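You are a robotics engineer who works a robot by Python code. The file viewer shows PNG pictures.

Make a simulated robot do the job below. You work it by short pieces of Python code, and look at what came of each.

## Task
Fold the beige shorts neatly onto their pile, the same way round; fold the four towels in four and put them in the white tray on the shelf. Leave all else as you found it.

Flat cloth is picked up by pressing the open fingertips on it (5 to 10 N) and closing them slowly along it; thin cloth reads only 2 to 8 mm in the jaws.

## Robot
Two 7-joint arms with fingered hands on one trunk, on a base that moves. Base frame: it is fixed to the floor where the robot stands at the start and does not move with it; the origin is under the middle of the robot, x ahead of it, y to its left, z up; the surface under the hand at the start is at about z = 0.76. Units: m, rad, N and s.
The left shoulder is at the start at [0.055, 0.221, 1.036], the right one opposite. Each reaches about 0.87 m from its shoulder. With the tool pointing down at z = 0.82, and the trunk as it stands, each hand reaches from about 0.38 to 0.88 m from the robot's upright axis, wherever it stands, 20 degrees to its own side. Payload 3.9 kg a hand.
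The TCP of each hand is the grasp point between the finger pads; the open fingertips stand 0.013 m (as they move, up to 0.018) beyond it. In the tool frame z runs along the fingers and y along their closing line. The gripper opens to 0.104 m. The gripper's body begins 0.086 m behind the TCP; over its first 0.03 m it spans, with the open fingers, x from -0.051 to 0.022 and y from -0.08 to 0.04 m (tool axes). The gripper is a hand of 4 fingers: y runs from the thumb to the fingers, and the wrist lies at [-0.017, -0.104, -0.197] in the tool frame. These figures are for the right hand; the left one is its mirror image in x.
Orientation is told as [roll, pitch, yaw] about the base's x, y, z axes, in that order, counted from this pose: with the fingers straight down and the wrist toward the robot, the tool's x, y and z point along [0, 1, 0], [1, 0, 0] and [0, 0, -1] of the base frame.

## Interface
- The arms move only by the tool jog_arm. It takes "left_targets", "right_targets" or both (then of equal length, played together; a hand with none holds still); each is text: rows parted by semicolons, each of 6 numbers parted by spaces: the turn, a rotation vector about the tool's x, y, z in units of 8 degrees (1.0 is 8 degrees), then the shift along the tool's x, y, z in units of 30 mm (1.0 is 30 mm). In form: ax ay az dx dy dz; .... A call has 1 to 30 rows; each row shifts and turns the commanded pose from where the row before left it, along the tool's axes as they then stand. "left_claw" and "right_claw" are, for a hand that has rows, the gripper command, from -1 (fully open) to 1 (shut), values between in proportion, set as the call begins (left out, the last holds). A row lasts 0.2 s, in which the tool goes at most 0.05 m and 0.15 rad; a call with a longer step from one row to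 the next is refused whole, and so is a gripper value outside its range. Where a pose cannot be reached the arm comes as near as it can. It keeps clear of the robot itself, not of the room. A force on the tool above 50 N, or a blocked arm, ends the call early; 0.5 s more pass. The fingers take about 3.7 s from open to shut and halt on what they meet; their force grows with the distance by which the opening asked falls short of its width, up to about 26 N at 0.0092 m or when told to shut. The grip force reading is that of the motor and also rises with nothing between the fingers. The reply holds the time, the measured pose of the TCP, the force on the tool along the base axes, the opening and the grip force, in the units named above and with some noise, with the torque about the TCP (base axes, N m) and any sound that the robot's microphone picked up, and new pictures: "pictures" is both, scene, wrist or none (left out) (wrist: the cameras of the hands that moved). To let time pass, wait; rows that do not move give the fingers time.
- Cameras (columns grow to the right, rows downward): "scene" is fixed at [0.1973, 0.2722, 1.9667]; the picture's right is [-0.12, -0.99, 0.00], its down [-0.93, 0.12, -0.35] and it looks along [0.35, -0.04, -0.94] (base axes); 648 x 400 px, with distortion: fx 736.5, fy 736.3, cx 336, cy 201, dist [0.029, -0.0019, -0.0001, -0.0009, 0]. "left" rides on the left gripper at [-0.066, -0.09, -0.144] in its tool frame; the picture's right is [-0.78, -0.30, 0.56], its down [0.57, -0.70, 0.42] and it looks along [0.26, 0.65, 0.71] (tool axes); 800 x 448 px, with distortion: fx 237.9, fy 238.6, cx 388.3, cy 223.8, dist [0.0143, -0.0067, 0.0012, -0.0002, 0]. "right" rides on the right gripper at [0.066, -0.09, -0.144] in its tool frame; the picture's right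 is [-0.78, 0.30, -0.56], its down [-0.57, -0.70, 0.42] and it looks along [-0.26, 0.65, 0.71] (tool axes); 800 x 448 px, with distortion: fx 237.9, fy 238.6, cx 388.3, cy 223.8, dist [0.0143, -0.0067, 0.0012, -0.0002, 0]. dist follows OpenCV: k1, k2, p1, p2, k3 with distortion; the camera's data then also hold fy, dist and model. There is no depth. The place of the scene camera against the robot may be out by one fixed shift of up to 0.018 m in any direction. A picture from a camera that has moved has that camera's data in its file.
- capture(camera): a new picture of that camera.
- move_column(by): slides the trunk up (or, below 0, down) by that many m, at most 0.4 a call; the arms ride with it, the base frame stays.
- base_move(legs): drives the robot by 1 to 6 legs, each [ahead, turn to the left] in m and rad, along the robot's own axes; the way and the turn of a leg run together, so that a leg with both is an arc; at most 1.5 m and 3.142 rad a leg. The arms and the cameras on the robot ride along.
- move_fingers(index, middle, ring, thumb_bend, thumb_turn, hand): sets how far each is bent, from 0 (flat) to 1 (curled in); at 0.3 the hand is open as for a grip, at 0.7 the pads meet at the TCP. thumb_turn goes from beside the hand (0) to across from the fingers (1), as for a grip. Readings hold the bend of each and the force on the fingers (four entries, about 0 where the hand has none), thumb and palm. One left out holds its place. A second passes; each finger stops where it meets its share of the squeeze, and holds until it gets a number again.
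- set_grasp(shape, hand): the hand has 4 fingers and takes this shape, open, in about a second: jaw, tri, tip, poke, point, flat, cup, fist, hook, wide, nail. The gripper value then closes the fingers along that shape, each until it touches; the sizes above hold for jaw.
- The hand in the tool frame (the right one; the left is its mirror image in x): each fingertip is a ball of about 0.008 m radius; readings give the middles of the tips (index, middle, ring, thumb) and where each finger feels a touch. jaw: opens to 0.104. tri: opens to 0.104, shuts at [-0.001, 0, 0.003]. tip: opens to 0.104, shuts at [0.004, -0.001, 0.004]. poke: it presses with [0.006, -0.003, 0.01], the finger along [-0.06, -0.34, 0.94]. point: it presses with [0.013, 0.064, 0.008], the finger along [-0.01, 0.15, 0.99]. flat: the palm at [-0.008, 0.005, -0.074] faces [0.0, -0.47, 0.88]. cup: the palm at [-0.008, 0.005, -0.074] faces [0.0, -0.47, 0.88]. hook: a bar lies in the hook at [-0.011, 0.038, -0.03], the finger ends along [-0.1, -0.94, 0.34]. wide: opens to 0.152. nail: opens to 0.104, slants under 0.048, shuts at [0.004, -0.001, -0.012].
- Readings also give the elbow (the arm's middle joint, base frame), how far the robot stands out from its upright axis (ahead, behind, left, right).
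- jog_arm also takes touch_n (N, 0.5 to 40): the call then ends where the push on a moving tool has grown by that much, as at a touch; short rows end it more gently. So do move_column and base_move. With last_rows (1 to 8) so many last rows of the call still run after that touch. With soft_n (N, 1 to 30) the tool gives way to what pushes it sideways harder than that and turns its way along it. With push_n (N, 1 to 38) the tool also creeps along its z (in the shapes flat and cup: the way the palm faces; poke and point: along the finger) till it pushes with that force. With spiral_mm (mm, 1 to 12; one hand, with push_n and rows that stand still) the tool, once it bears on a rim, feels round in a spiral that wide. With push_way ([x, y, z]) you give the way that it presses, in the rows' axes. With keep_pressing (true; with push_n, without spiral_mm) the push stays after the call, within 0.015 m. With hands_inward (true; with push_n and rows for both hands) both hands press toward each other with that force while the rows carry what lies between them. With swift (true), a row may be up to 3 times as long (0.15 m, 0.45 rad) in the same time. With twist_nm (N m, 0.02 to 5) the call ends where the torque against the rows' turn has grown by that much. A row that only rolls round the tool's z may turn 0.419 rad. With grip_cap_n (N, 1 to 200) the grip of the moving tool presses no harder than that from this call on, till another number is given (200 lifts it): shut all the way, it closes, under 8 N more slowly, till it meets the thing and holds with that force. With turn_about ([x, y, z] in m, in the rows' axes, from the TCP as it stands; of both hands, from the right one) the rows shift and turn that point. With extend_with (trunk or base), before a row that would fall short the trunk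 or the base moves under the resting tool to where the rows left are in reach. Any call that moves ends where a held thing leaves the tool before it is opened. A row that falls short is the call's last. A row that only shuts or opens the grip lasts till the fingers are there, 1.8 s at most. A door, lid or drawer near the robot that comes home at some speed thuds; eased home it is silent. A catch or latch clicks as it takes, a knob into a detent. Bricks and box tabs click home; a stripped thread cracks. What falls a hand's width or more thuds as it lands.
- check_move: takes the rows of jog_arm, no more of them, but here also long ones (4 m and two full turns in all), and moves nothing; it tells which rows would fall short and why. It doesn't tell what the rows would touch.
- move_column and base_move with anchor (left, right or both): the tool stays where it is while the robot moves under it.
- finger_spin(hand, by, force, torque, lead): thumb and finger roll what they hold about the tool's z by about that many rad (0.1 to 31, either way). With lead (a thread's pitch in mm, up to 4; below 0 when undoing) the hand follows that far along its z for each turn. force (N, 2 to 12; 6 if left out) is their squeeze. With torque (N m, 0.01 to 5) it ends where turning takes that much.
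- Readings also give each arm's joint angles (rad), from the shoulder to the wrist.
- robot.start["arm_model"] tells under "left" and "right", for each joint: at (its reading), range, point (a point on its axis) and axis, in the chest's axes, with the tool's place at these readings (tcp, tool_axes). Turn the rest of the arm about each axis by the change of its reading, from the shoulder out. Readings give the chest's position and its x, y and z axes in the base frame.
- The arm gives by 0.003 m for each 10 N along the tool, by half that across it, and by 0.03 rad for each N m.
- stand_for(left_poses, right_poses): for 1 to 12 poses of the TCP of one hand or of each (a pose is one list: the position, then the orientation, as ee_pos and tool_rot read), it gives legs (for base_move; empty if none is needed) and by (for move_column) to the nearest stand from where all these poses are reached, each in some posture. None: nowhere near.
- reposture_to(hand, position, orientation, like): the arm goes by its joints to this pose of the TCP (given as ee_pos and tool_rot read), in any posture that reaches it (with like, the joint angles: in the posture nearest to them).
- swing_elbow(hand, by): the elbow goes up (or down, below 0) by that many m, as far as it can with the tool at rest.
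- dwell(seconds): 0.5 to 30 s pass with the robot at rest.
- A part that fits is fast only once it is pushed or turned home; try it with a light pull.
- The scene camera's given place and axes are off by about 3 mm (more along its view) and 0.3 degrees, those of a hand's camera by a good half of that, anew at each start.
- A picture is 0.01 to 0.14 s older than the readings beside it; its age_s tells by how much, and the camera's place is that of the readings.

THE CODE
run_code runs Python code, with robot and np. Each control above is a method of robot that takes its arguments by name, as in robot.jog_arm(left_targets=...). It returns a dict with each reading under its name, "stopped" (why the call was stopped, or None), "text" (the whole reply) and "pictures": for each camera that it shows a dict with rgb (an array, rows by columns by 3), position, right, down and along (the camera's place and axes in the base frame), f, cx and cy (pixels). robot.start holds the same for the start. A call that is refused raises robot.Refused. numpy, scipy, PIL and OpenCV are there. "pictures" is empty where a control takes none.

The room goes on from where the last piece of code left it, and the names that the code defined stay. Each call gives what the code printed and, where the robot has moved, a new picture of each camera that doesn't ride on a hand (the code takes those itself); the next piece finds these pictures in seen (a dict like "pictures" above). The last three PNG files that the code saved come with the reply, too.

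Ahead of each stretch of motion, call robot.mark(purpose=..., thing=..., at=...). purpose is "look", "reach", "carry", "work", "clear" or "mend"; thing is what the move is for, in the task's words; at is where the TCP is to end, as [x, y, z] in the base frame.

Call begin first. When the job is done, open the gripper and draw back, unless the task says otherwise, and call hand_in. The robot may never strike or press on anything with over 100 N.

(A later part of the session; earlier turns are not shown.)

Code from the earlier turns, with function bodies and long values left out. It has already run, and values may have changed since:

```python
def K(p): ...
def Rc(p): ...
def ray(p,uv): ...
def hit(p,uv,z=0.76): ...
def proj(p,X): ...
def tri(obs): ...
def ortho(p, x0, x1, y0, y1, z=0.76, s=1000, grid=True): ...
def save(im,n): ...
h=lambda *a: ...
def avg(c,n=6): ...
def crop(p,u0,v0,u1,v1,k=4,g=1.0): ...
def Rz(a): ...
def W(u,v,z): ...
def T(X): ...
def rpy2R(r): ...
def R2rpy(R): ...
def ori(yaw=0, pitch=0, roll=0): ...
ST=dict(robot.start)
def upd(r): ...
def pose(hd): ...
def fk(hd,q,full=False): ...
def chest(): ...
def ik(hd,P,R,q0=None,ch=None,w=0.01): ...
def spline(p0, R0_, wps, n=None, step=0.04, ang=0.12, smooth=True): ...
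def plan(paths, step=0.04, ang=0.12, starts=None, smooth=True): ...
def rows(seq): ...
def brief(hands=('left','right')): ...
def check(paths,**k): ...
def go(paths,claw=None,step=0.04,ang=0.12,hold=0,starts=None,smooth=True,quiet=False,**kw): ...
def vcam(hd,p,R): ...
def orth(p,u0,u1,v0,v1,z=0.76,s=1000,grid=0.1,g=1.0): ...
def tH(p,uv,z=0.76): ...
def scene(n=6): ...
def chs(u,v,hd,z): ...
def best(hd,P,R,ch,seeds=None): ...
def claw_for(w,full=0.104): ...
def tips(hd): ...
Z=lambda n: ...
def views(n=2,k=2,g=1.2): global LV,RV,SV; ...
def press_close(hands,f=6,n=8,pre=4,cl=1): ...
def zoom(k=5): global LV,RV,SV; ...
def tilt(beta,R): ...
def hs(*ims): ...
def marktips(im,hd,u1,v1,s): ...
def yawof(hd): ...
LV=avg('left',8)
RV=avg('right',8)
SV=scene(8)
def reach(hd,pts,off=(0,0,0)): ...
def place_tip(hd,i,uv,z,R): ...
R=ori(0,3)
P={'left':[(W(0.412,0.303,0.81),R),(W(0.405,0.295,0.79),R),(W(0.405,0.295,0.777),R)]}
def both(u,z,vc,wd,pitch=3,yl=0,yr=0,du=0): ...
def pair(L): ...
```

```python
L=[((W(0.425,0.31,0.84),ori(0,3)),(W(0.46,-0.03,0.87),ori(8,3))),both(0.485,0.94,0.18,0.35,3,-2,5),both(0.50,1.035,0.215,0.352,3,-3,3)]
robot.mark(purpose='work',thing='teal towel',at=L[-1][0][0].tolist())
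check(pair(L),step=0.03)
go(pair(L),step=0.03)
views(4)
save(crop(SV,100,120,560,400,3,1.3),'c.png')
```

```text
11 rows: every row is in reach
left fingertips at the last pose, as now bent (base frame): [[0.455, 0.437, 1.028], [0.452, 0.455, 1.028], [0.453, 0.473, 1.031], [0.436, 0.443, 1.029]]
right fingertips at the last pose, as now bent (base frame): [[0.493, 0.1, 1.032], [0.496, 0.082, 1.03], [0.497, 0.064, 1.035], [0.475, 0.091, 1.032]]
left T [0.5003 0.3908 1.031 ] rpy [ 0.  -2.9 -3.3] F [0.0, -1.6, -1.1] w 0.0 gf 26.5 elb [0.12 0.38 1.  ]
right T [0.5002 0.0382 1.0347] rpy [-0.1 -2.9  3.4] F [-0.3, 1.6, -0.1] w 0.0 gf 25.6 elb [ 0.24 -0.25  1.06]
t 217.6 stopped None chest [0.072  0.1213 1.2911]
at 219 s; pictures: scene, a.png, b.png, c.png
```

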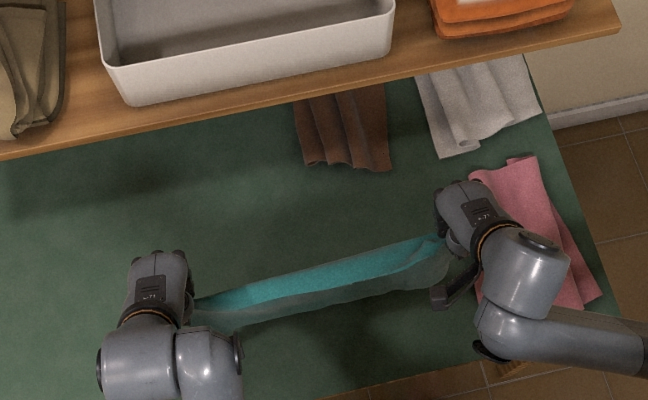

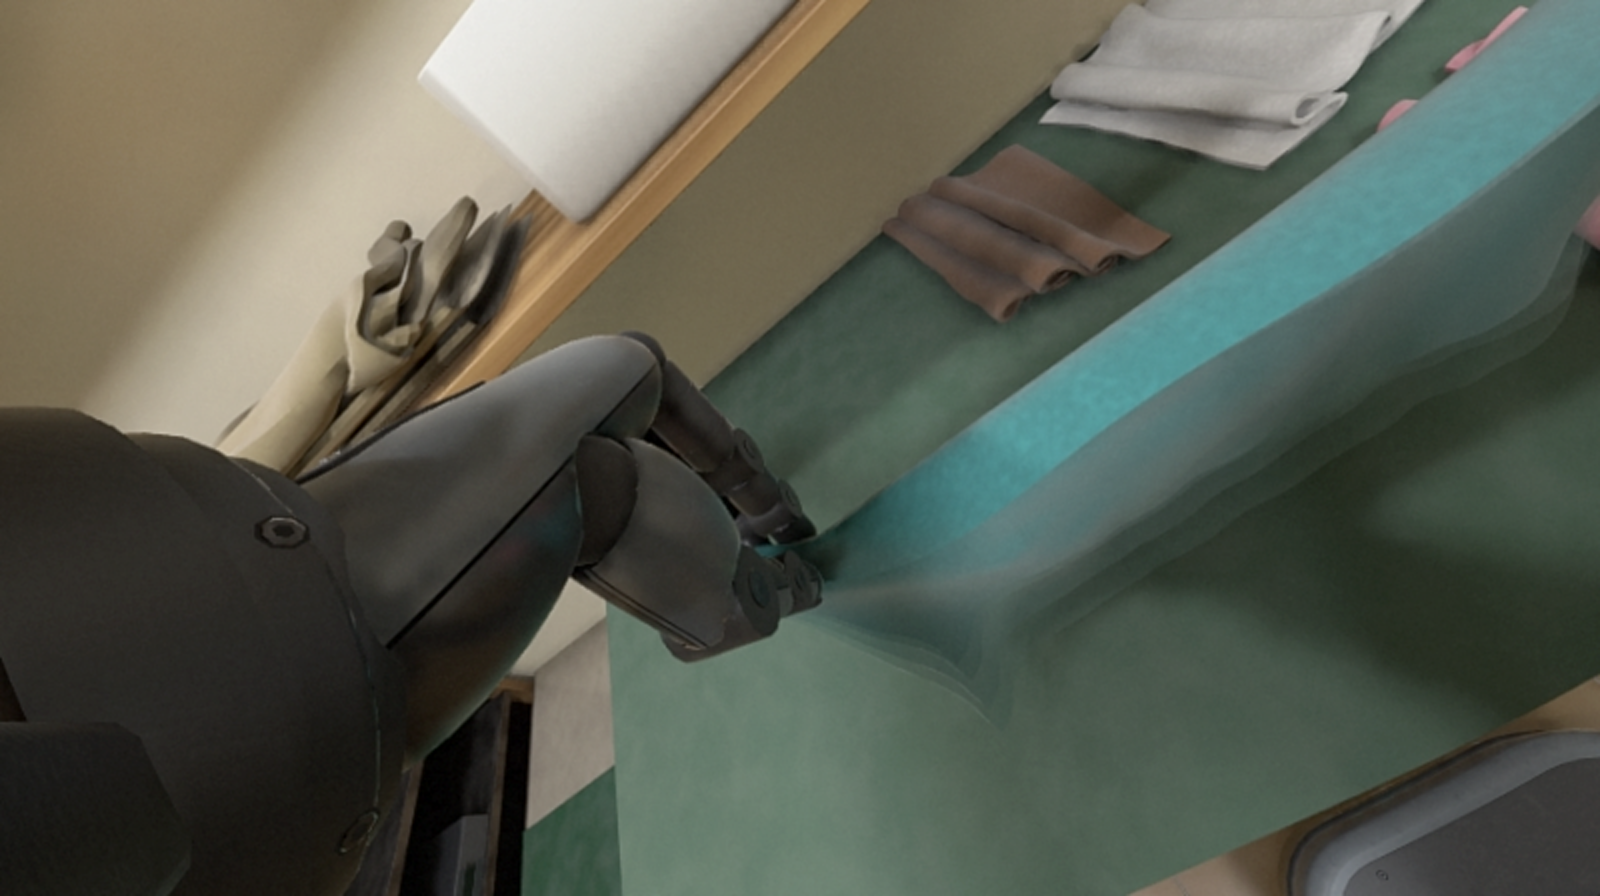

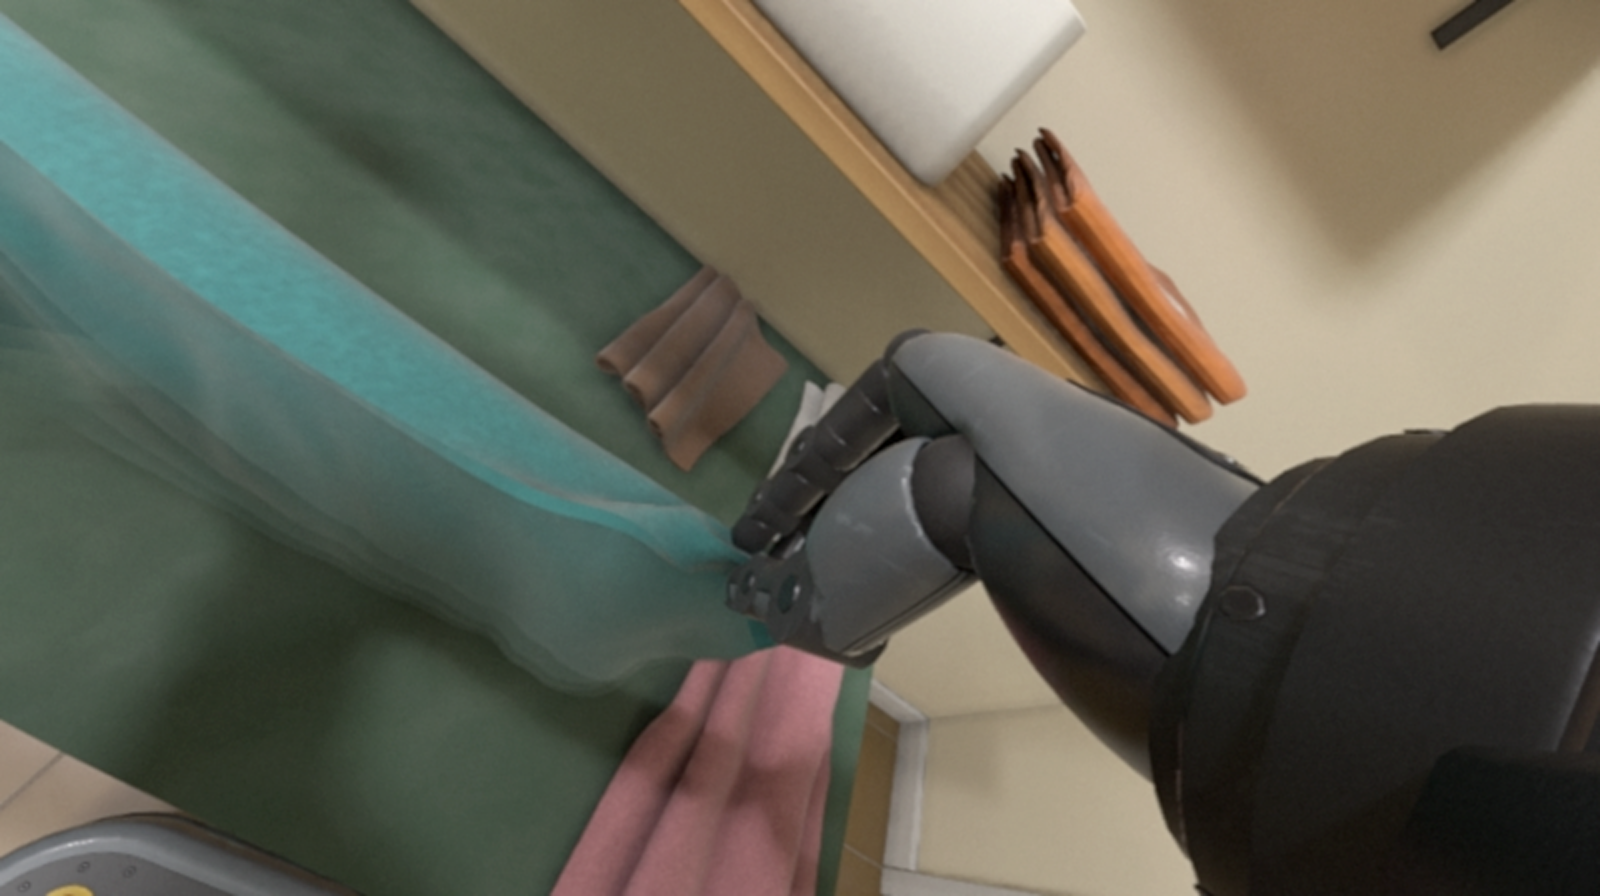

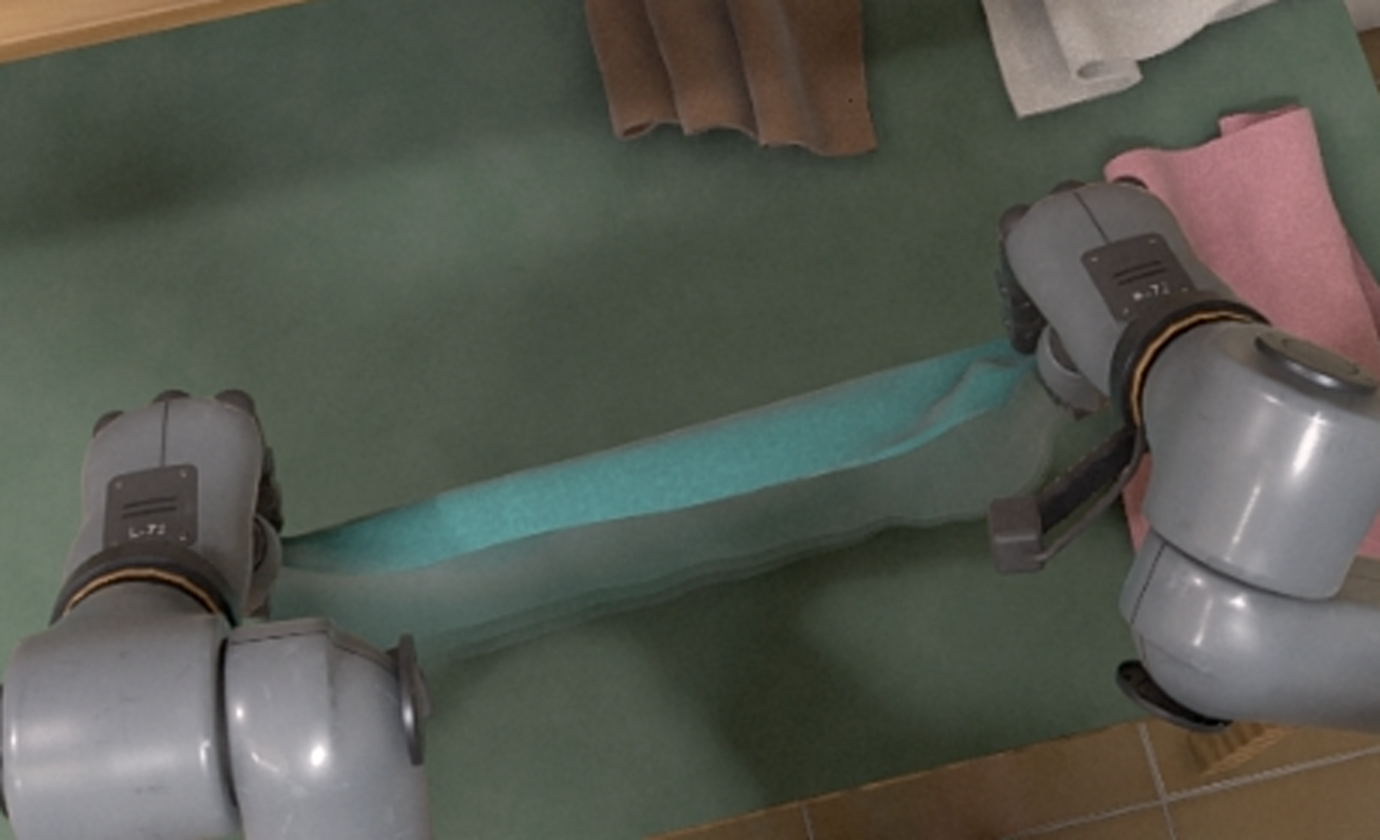

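```python
views(1)
save(crop(SV,100,120,560,400,3,1.3),'c.png');print(ST['time'])
```

```text
217.6
at 222 s; pictures: a.png, b.png, c.png
```

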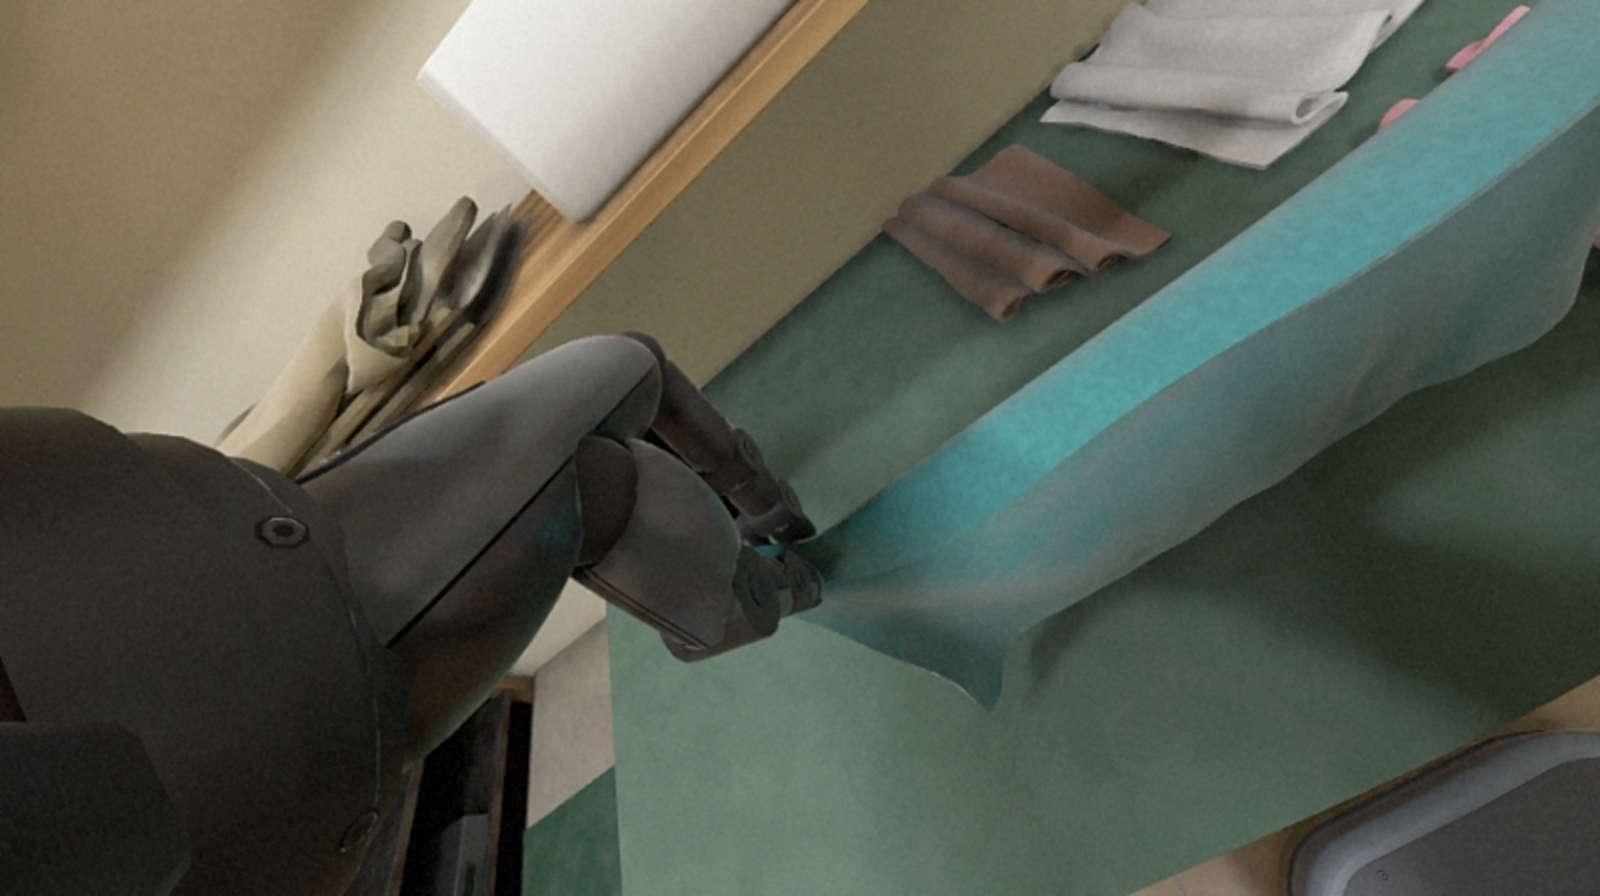

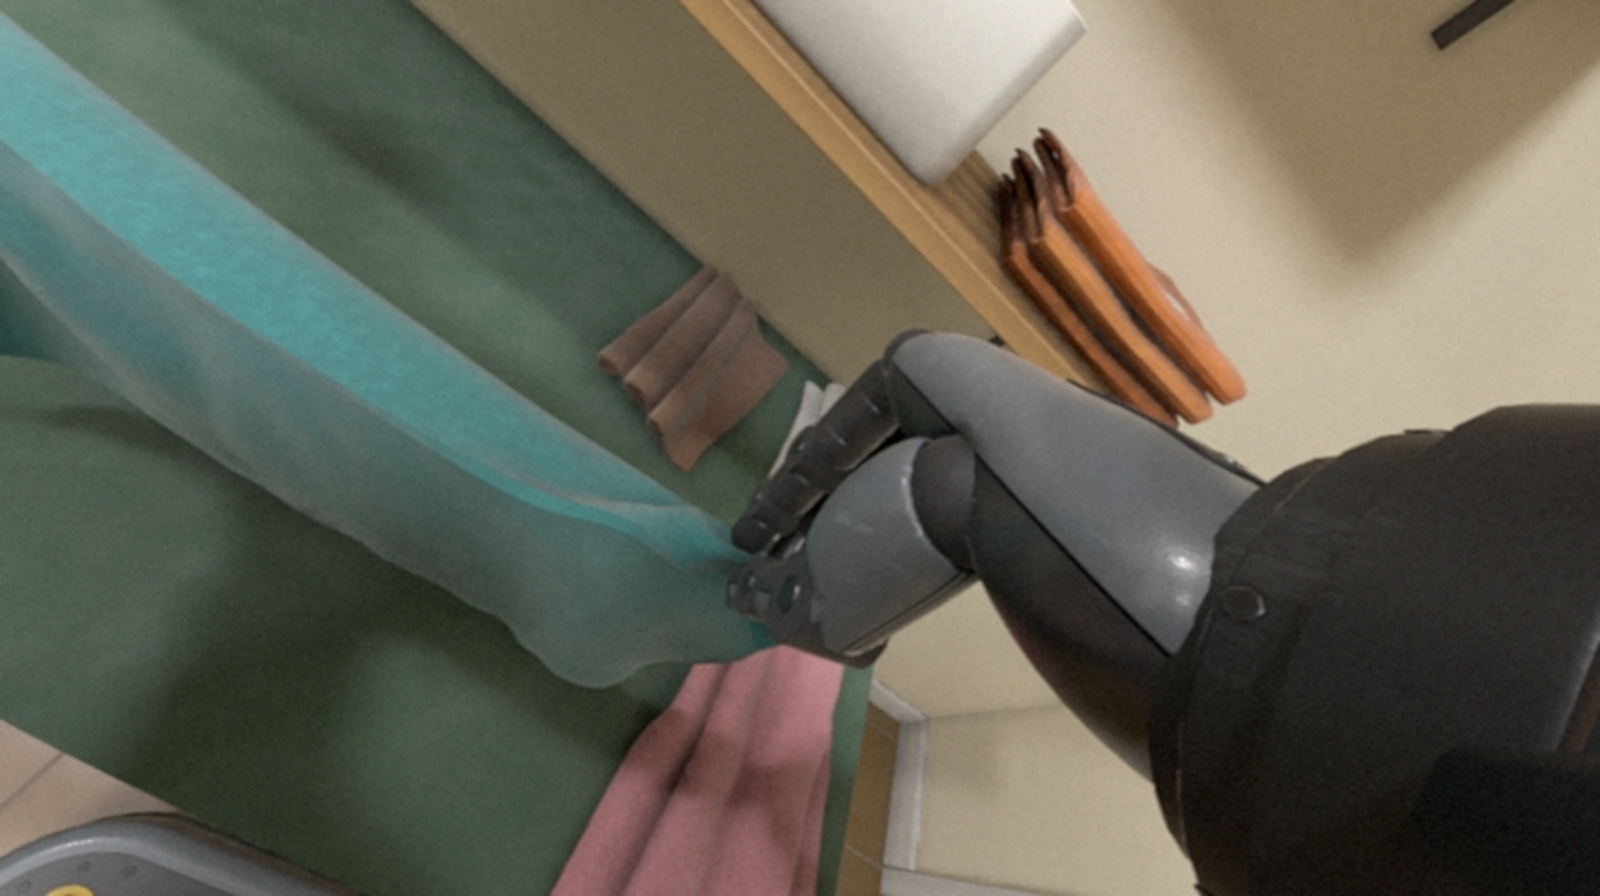

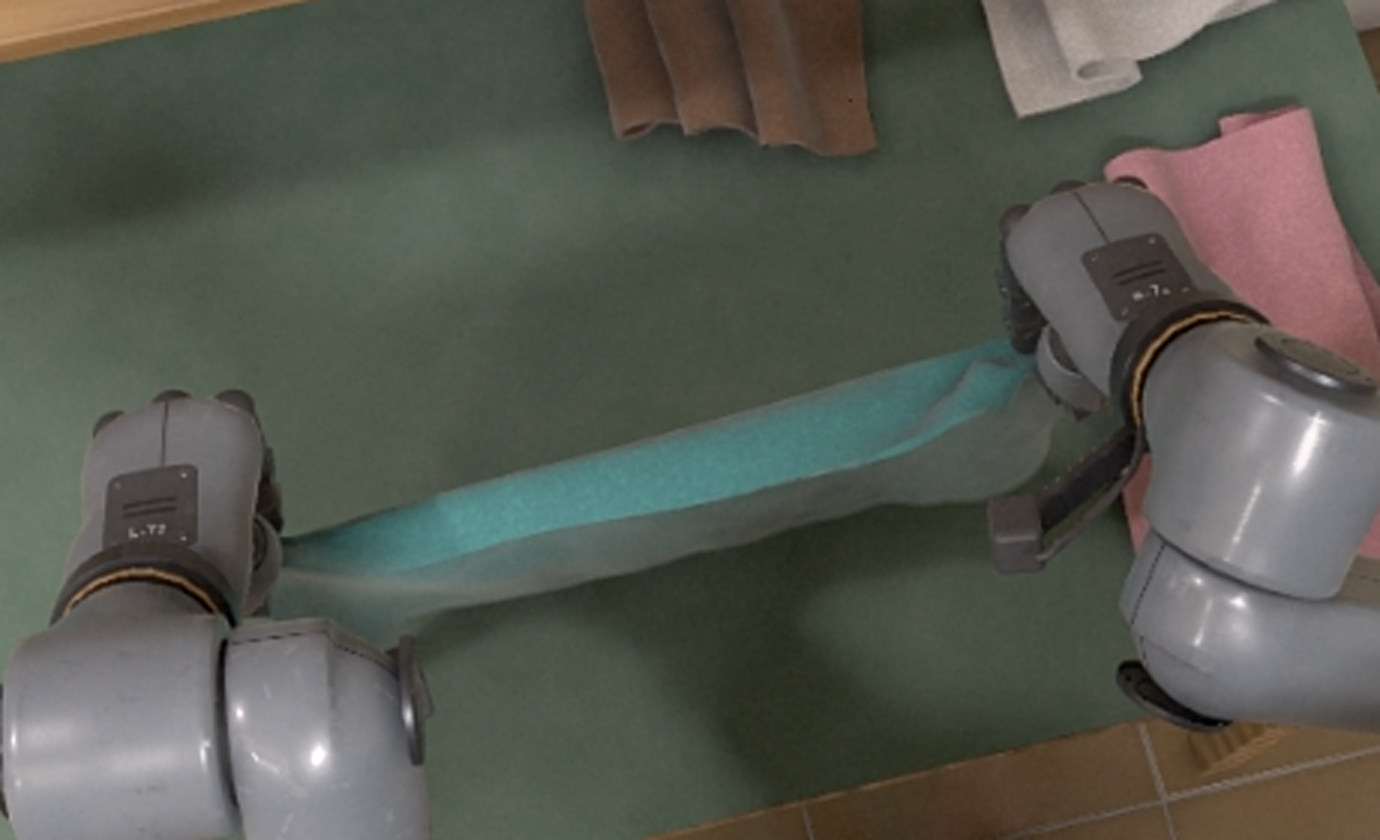

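```python
def tU(p,uv,u):
    d=T(ray(p,uv)[0]);o=T(p['position']);return o+d*(u-o[0])/d[0]
def tV(p,uv,v):
    d=T(ray(p,uv)[0]);o=T(p['position']);return o+d*(v-o[1])/d[1]
for uv in [(990,712),(1020,635),(1200,530),(1410,392),(1540,338),(1575,300)]:
    print('L',uv,[tH(LV,h(*uv),z).round(3).tolist() for z in (0.78,0.80,0.82)])
for uv in [(0,355),(100,380),(300,510),(510,625),(590,688),(650,662)]:
    print('R',uv,[tH(RV,h(*uv),z).round(3).tolist() for z in (0.78,0.80,0.82)])
for uv in [(400,625),(650,560),(900,502),(1010,495),(1050,440)]:
    q=(100+uv[0]/3,120+uv[1]/3);print('S',uv,[tH(SV,q,z).round(3).tolist() for z in (0.78,0.80,0.82)])
```

```text
L (990, 712) [[0.466, 0.405, 0.78], [0.462, 0.401, 0.8], [0.459, 0.397, 0.82]]
L (1020, 635) [[0.496, 0.358, 0.78], [0.491, 0.357, 0.8], [0.486, 0.355, 0.82]]
L (1200, 530) [[0.495, 0.227, 0.78], [0.49, 0.232, 0.8], [0.485, 0.237, 0.82]]
L (1410, 392) [[0.5, 0.091, 0.78], [0.495, 0.104, 0.8], [0.49, 0.116, 0.82]]
L (1540, 338) [[0.488, 0.033, 0.78], [0.484, 0.048, 0.8], [0.479, 0.064, 0.82]]
L (1575, 300) [[0.494, 0.005, 0.78], [0.489, 0.022, 0.8], [0.485, 0.038, 0.82]]
R (0, 355) [[0.48, 0.393, 0.78], [0.476, 0.378, 0.8], [0.472, 0.363, 0.82]]
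R (100, 380) [[0.496, 0.357, 0.78], [0.491, 0.344, 0.8], [0.486, 0.331, 0.82]]
R (300, 510) [[0.492, 0.234, 0.78], [0.487, 0.227, 0.8], [0.482, 0.22, 0.82]]
R (510, 625) [[0.496, 0.089, 0.78], [0.491, 0.09, 0.8], [0.486, 0.09, 0.82]]
R (590, 688) [[0.488, 0.017, 0.78], [0.483, 0.021, 0.8], [0.479, 0.026, 0.82]]
R (650, 662) [[0.524, -0.014, 0.78], [0.518, -0.008, 0.8], [0.511, -0.002, 0.82]]
S (400, 625) [[0.5, 0.363, 0.78], [0.495, 0.361, 0.8], [0.491, 0.359, 0.82]]
S (650, 560) [[0.503, 0.225, 0.78], [0.499, 0.225, 0.8], [0.494, 0.226, 0.82]]
S (900, 502) [[0.503, 0.084, 0.78], [0.498, 0.087, 0.8], [0.494, 0.09, 0.82]]
S (1010, 495) [[0.493, 0.024, 0.78], [0.488, 0.028, 0.8], [0.484, 0.032, 0.82]]
S (1050, 440) [[0.518, -0.006, 0.78], [0.513, -0.002, 0.8], [0.508, 0.002, 0.82]]
at 222 s; pictures: none, as the robot has not moved
```

```python
L=[both(u,z,0.215,0.351,3,-3,3) for u,z in [(0.507,1.012),(0.53,0.993),(0.57,0.98),(0.62,0.95),(0.66,0.905),(0.672,0.878)]]
robot.mark(purpose='work',thing='teal towel',at=L[-1][0][0].tolist())
check(pair(L),step=0.025)
go(pair(L),step=0.025)
views(2)
save(crop(SV,100,60,560,400,3,1.3),'c.png')
```

```text
10 rows: every row is in reach
left fingertips at the last pose, as now bent (base frame): [[0.625, 0.455, 0.876], [0.623, 0.473, 0.875], [0.623, 0.491, 0.878], [0.608, 0.461, 0.876]]
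right fingertips at the last pose, as now bent (base frame): [[0.664, 0.119, 0.876], [0.667, 0.101, 0.875], [0.668, 0.083, 0.879], [0.646, 0.109, 0.876]]
left T [0.6706 0.3915 0.8783] rpy [ 0.  -2.8 -2.7] F [-0.1, -1.1, -0.6] w 0.0 gf 25.6 elb [0.21 0.41 1.02]
right T [0.6717 0.0388 0.879 ] rpy [-0.1 -3.   2.8] F [0.7, 1.3, -0.1] w 0.0 gf 26.0 elb [ 0.29 -0.21  1.06]
t 224.4 stopped None chest [0.071  0.1228 1.2913]
at 225 s; pictures: scene, a.png, b.png, c.png
```

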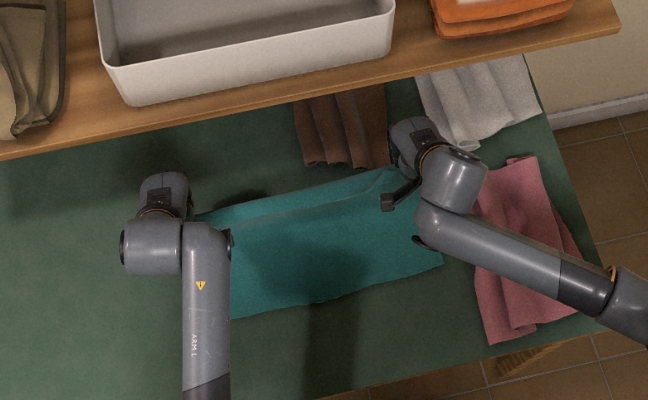

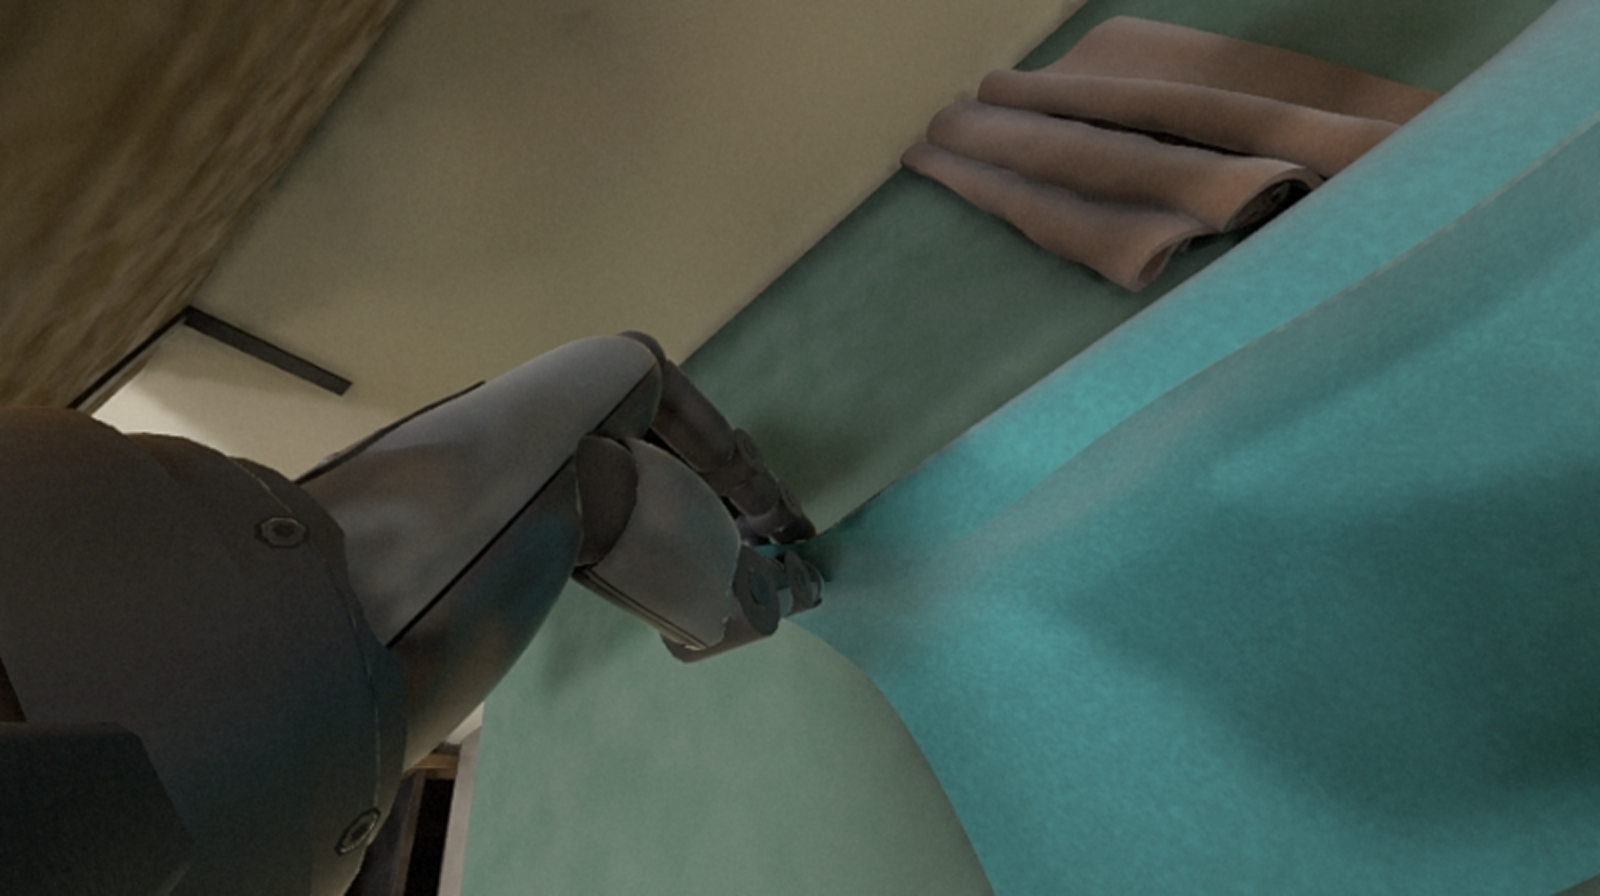

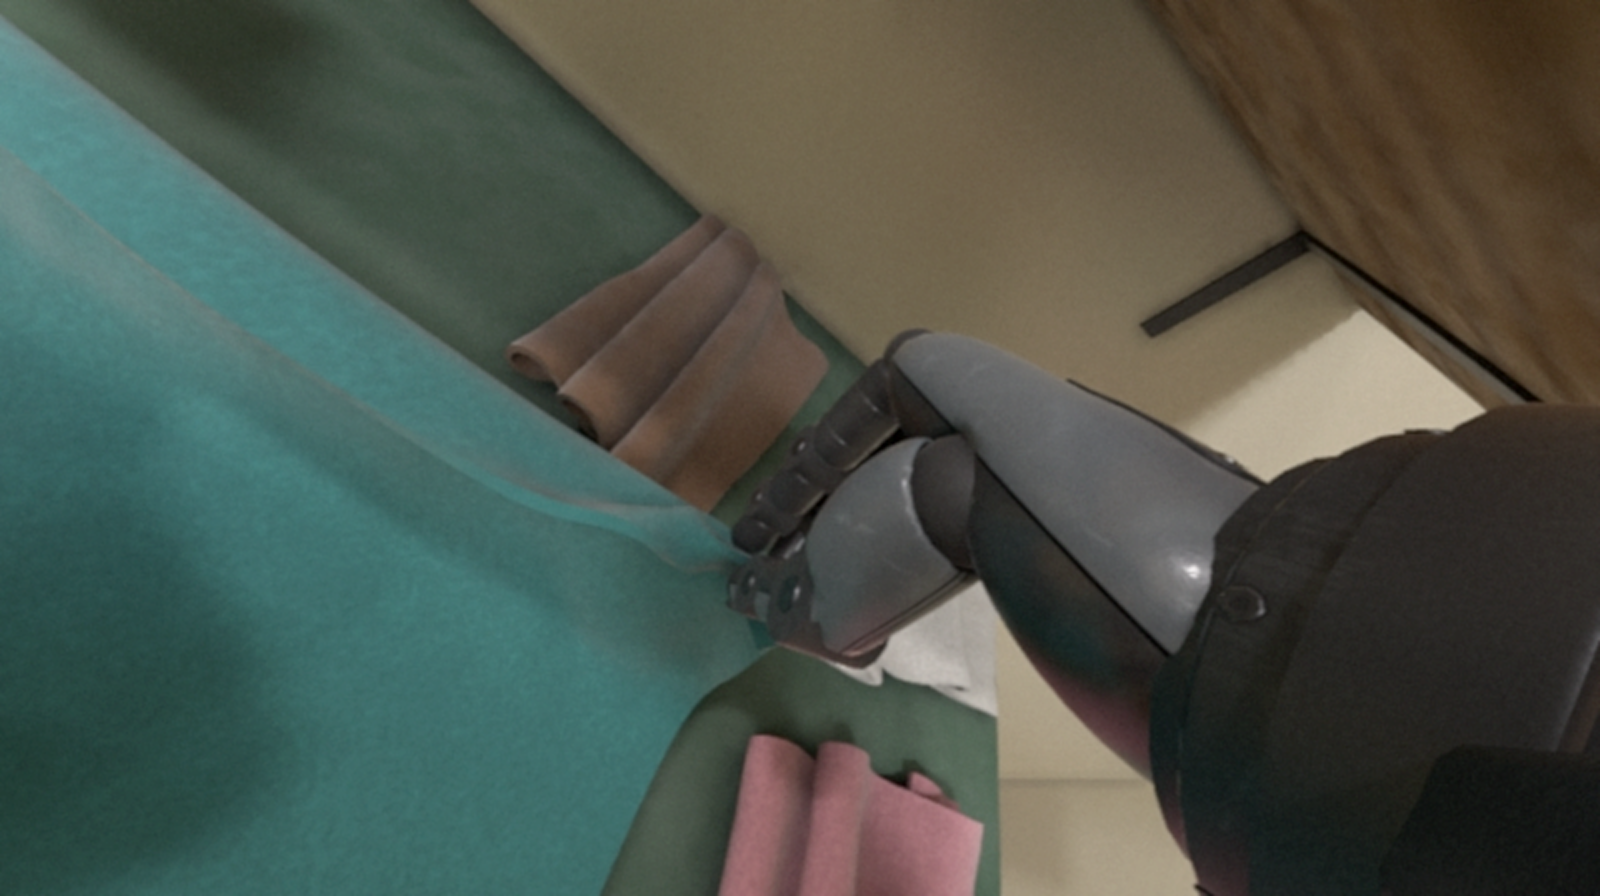

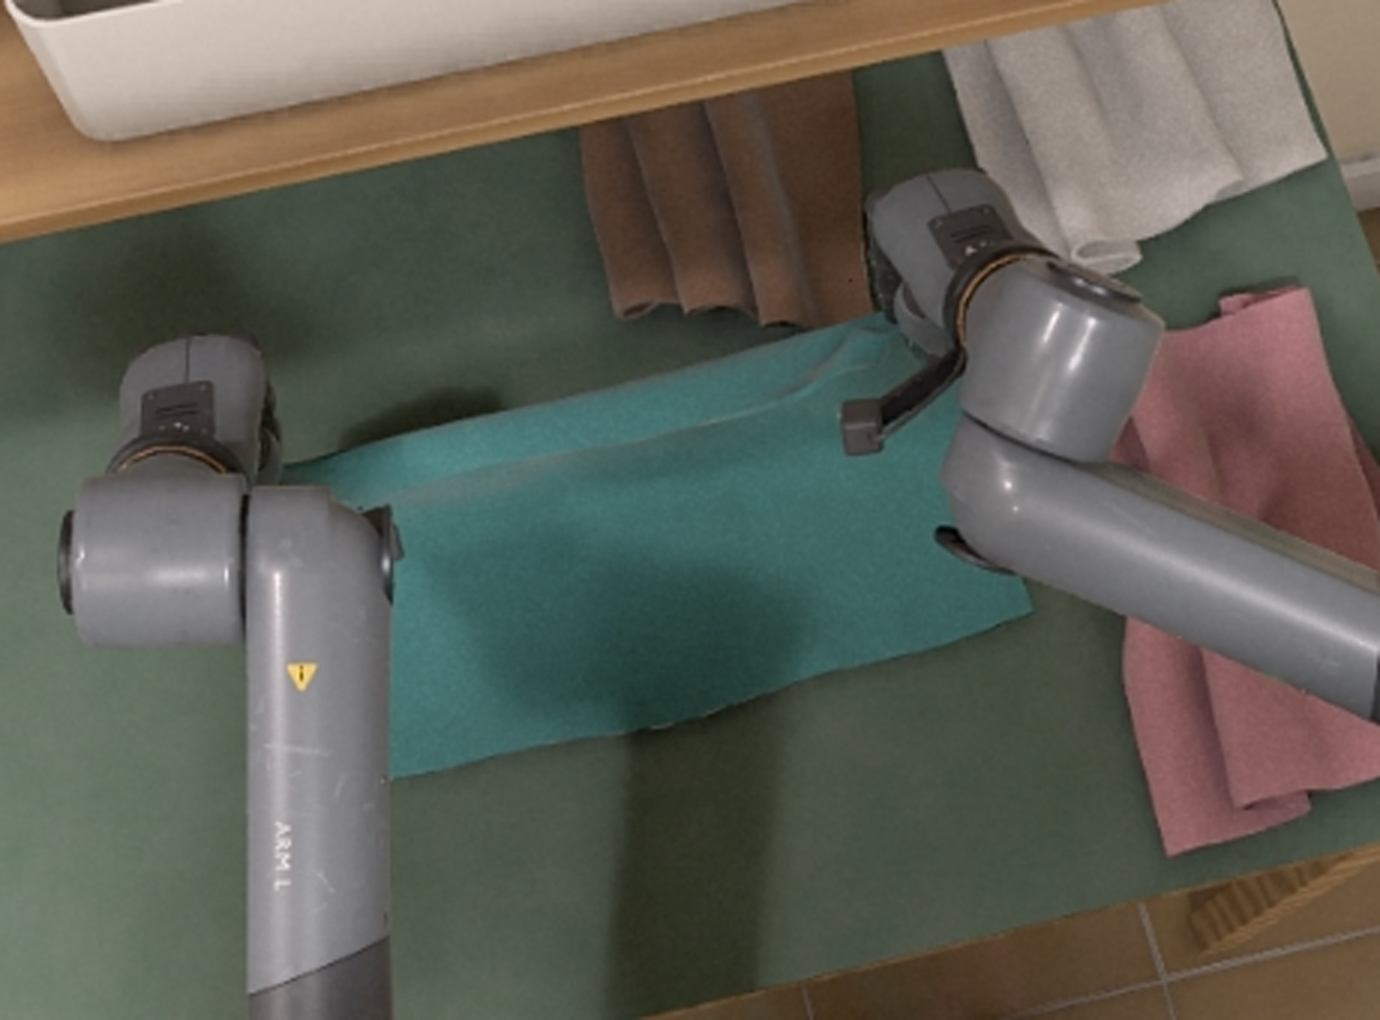

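```python
def sc(uv,x0=100,y0=60,k=3): return (x0+(uv[0]+0.5)/k-0.5,y0+(uv[1]+0.5)/k-0.5)
for uv in [(390,780),(520,750),(650,729),(800,682),(950,641),(1031,610)]:
    print('S',uv,tH(SV,sc(uv),0.761).round(3))
for uv in [(995,893),(940,790),(890,705),(1575,890)]: print('L',uv,tH(LV,h(*uv),0.761).round(3))
for uv in [(603,893),(640,805),(690,712)]: print('R',uv,tH(RV,h(*uv),0.761).round(3))
# flange edge
print(T(tri([(LV,h(1300,315)),(SV,sc((600,452)))])[0]))
for uv in [(1100,440),(1300,315),(1500,195)]: print('flange',[tH(LV,h(*uv),z).round(3).tolist() for z in (0.86,0.88)])
for uv in [(480,472),(600,452),(760,410)]: print('flange S',[tH(SV,sc(uv),z).round(3).tolist() for z in (0.86,0.88)])
```

```text
S (390, 780) [0.519 0.368 0.761]
S (520, 750) [0.519 0.295 0.761]
S (650, 729) [0.514 0.223 0.761]
S (800, 682) [0.521 0.136 0.761]
S (950, 641) [0.524 0.048 0.761]
S (1031, 610) [ 0.531 -0.001  0.761]
L (995, 893) [0.562 0.414 0.761]
L (940, 790) [0.598 0.416 0.761]
L (890, 705) [0.637 0.421 0.761]
L (1575, 890) [0.514 0.267 0.761]
R (603, 893) [ 0.57  -0.     0.761]
R (640, 805) [ 0.6   -0.     0.761]
R (690, 712) [ 0.642 -0.005  0.761]
[0.6499 0.2179 0.8441]
flange [[0.645, 0.287, 0.86], [0.635, 0.293, 0.88]]
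flange [[0.643, 0.228, 0.86], [0.634, 0.241, 0.88]]
flange [[0.64, 0.179, 0.86], [0.631, 0.199, 0.88]]
flange S [[0.647, 0.283, 0.86], [0.64, 0.282, 0.88]]
flange S [[0.644, 0.218, 0.86], [0.637, 0.219, 0.88]]
flange S [[0.647, 0.13, 0.86], [0.64, 0.132, 0.88]]
at 225 s; pictures: none, as the robot has not moved
```

```python
L=[both(u,z,0.211,0.351,3,-3,3,du=-0.004) for u,z in [(0.64,0.868),(0.60,0.848),(0.57,0.82),(0.563,0.797)]]
robot.mark(purpose='work',thing='teal towel',at=L[-1][0][0].tolist())
go(pair(L),step=0.02)
views(2)
save(crop(SV,100,60,560,400,3,1.3),'c.png')
```

```text
left T [0.5603 0.3877 0.7968] rpy [ 0.  -3.3 -3.2] F [0.2, -0.6, -0.3] w 0.0 gf 25.9 elb [0.1  0.4  1.01]
right T [0.5676 0.0364 0.7966] rpy [-0.1 -3.   2.7] F [0.6, 0.9, -0.3] w 0.0 gf 25.9 elb [ 0.21 -0.22  1.04]
t 227.1 stopped None chest [0.0714 0.1229 1.2914]
at 227 s; pictures: scene, a.png, b.png, c.png
```

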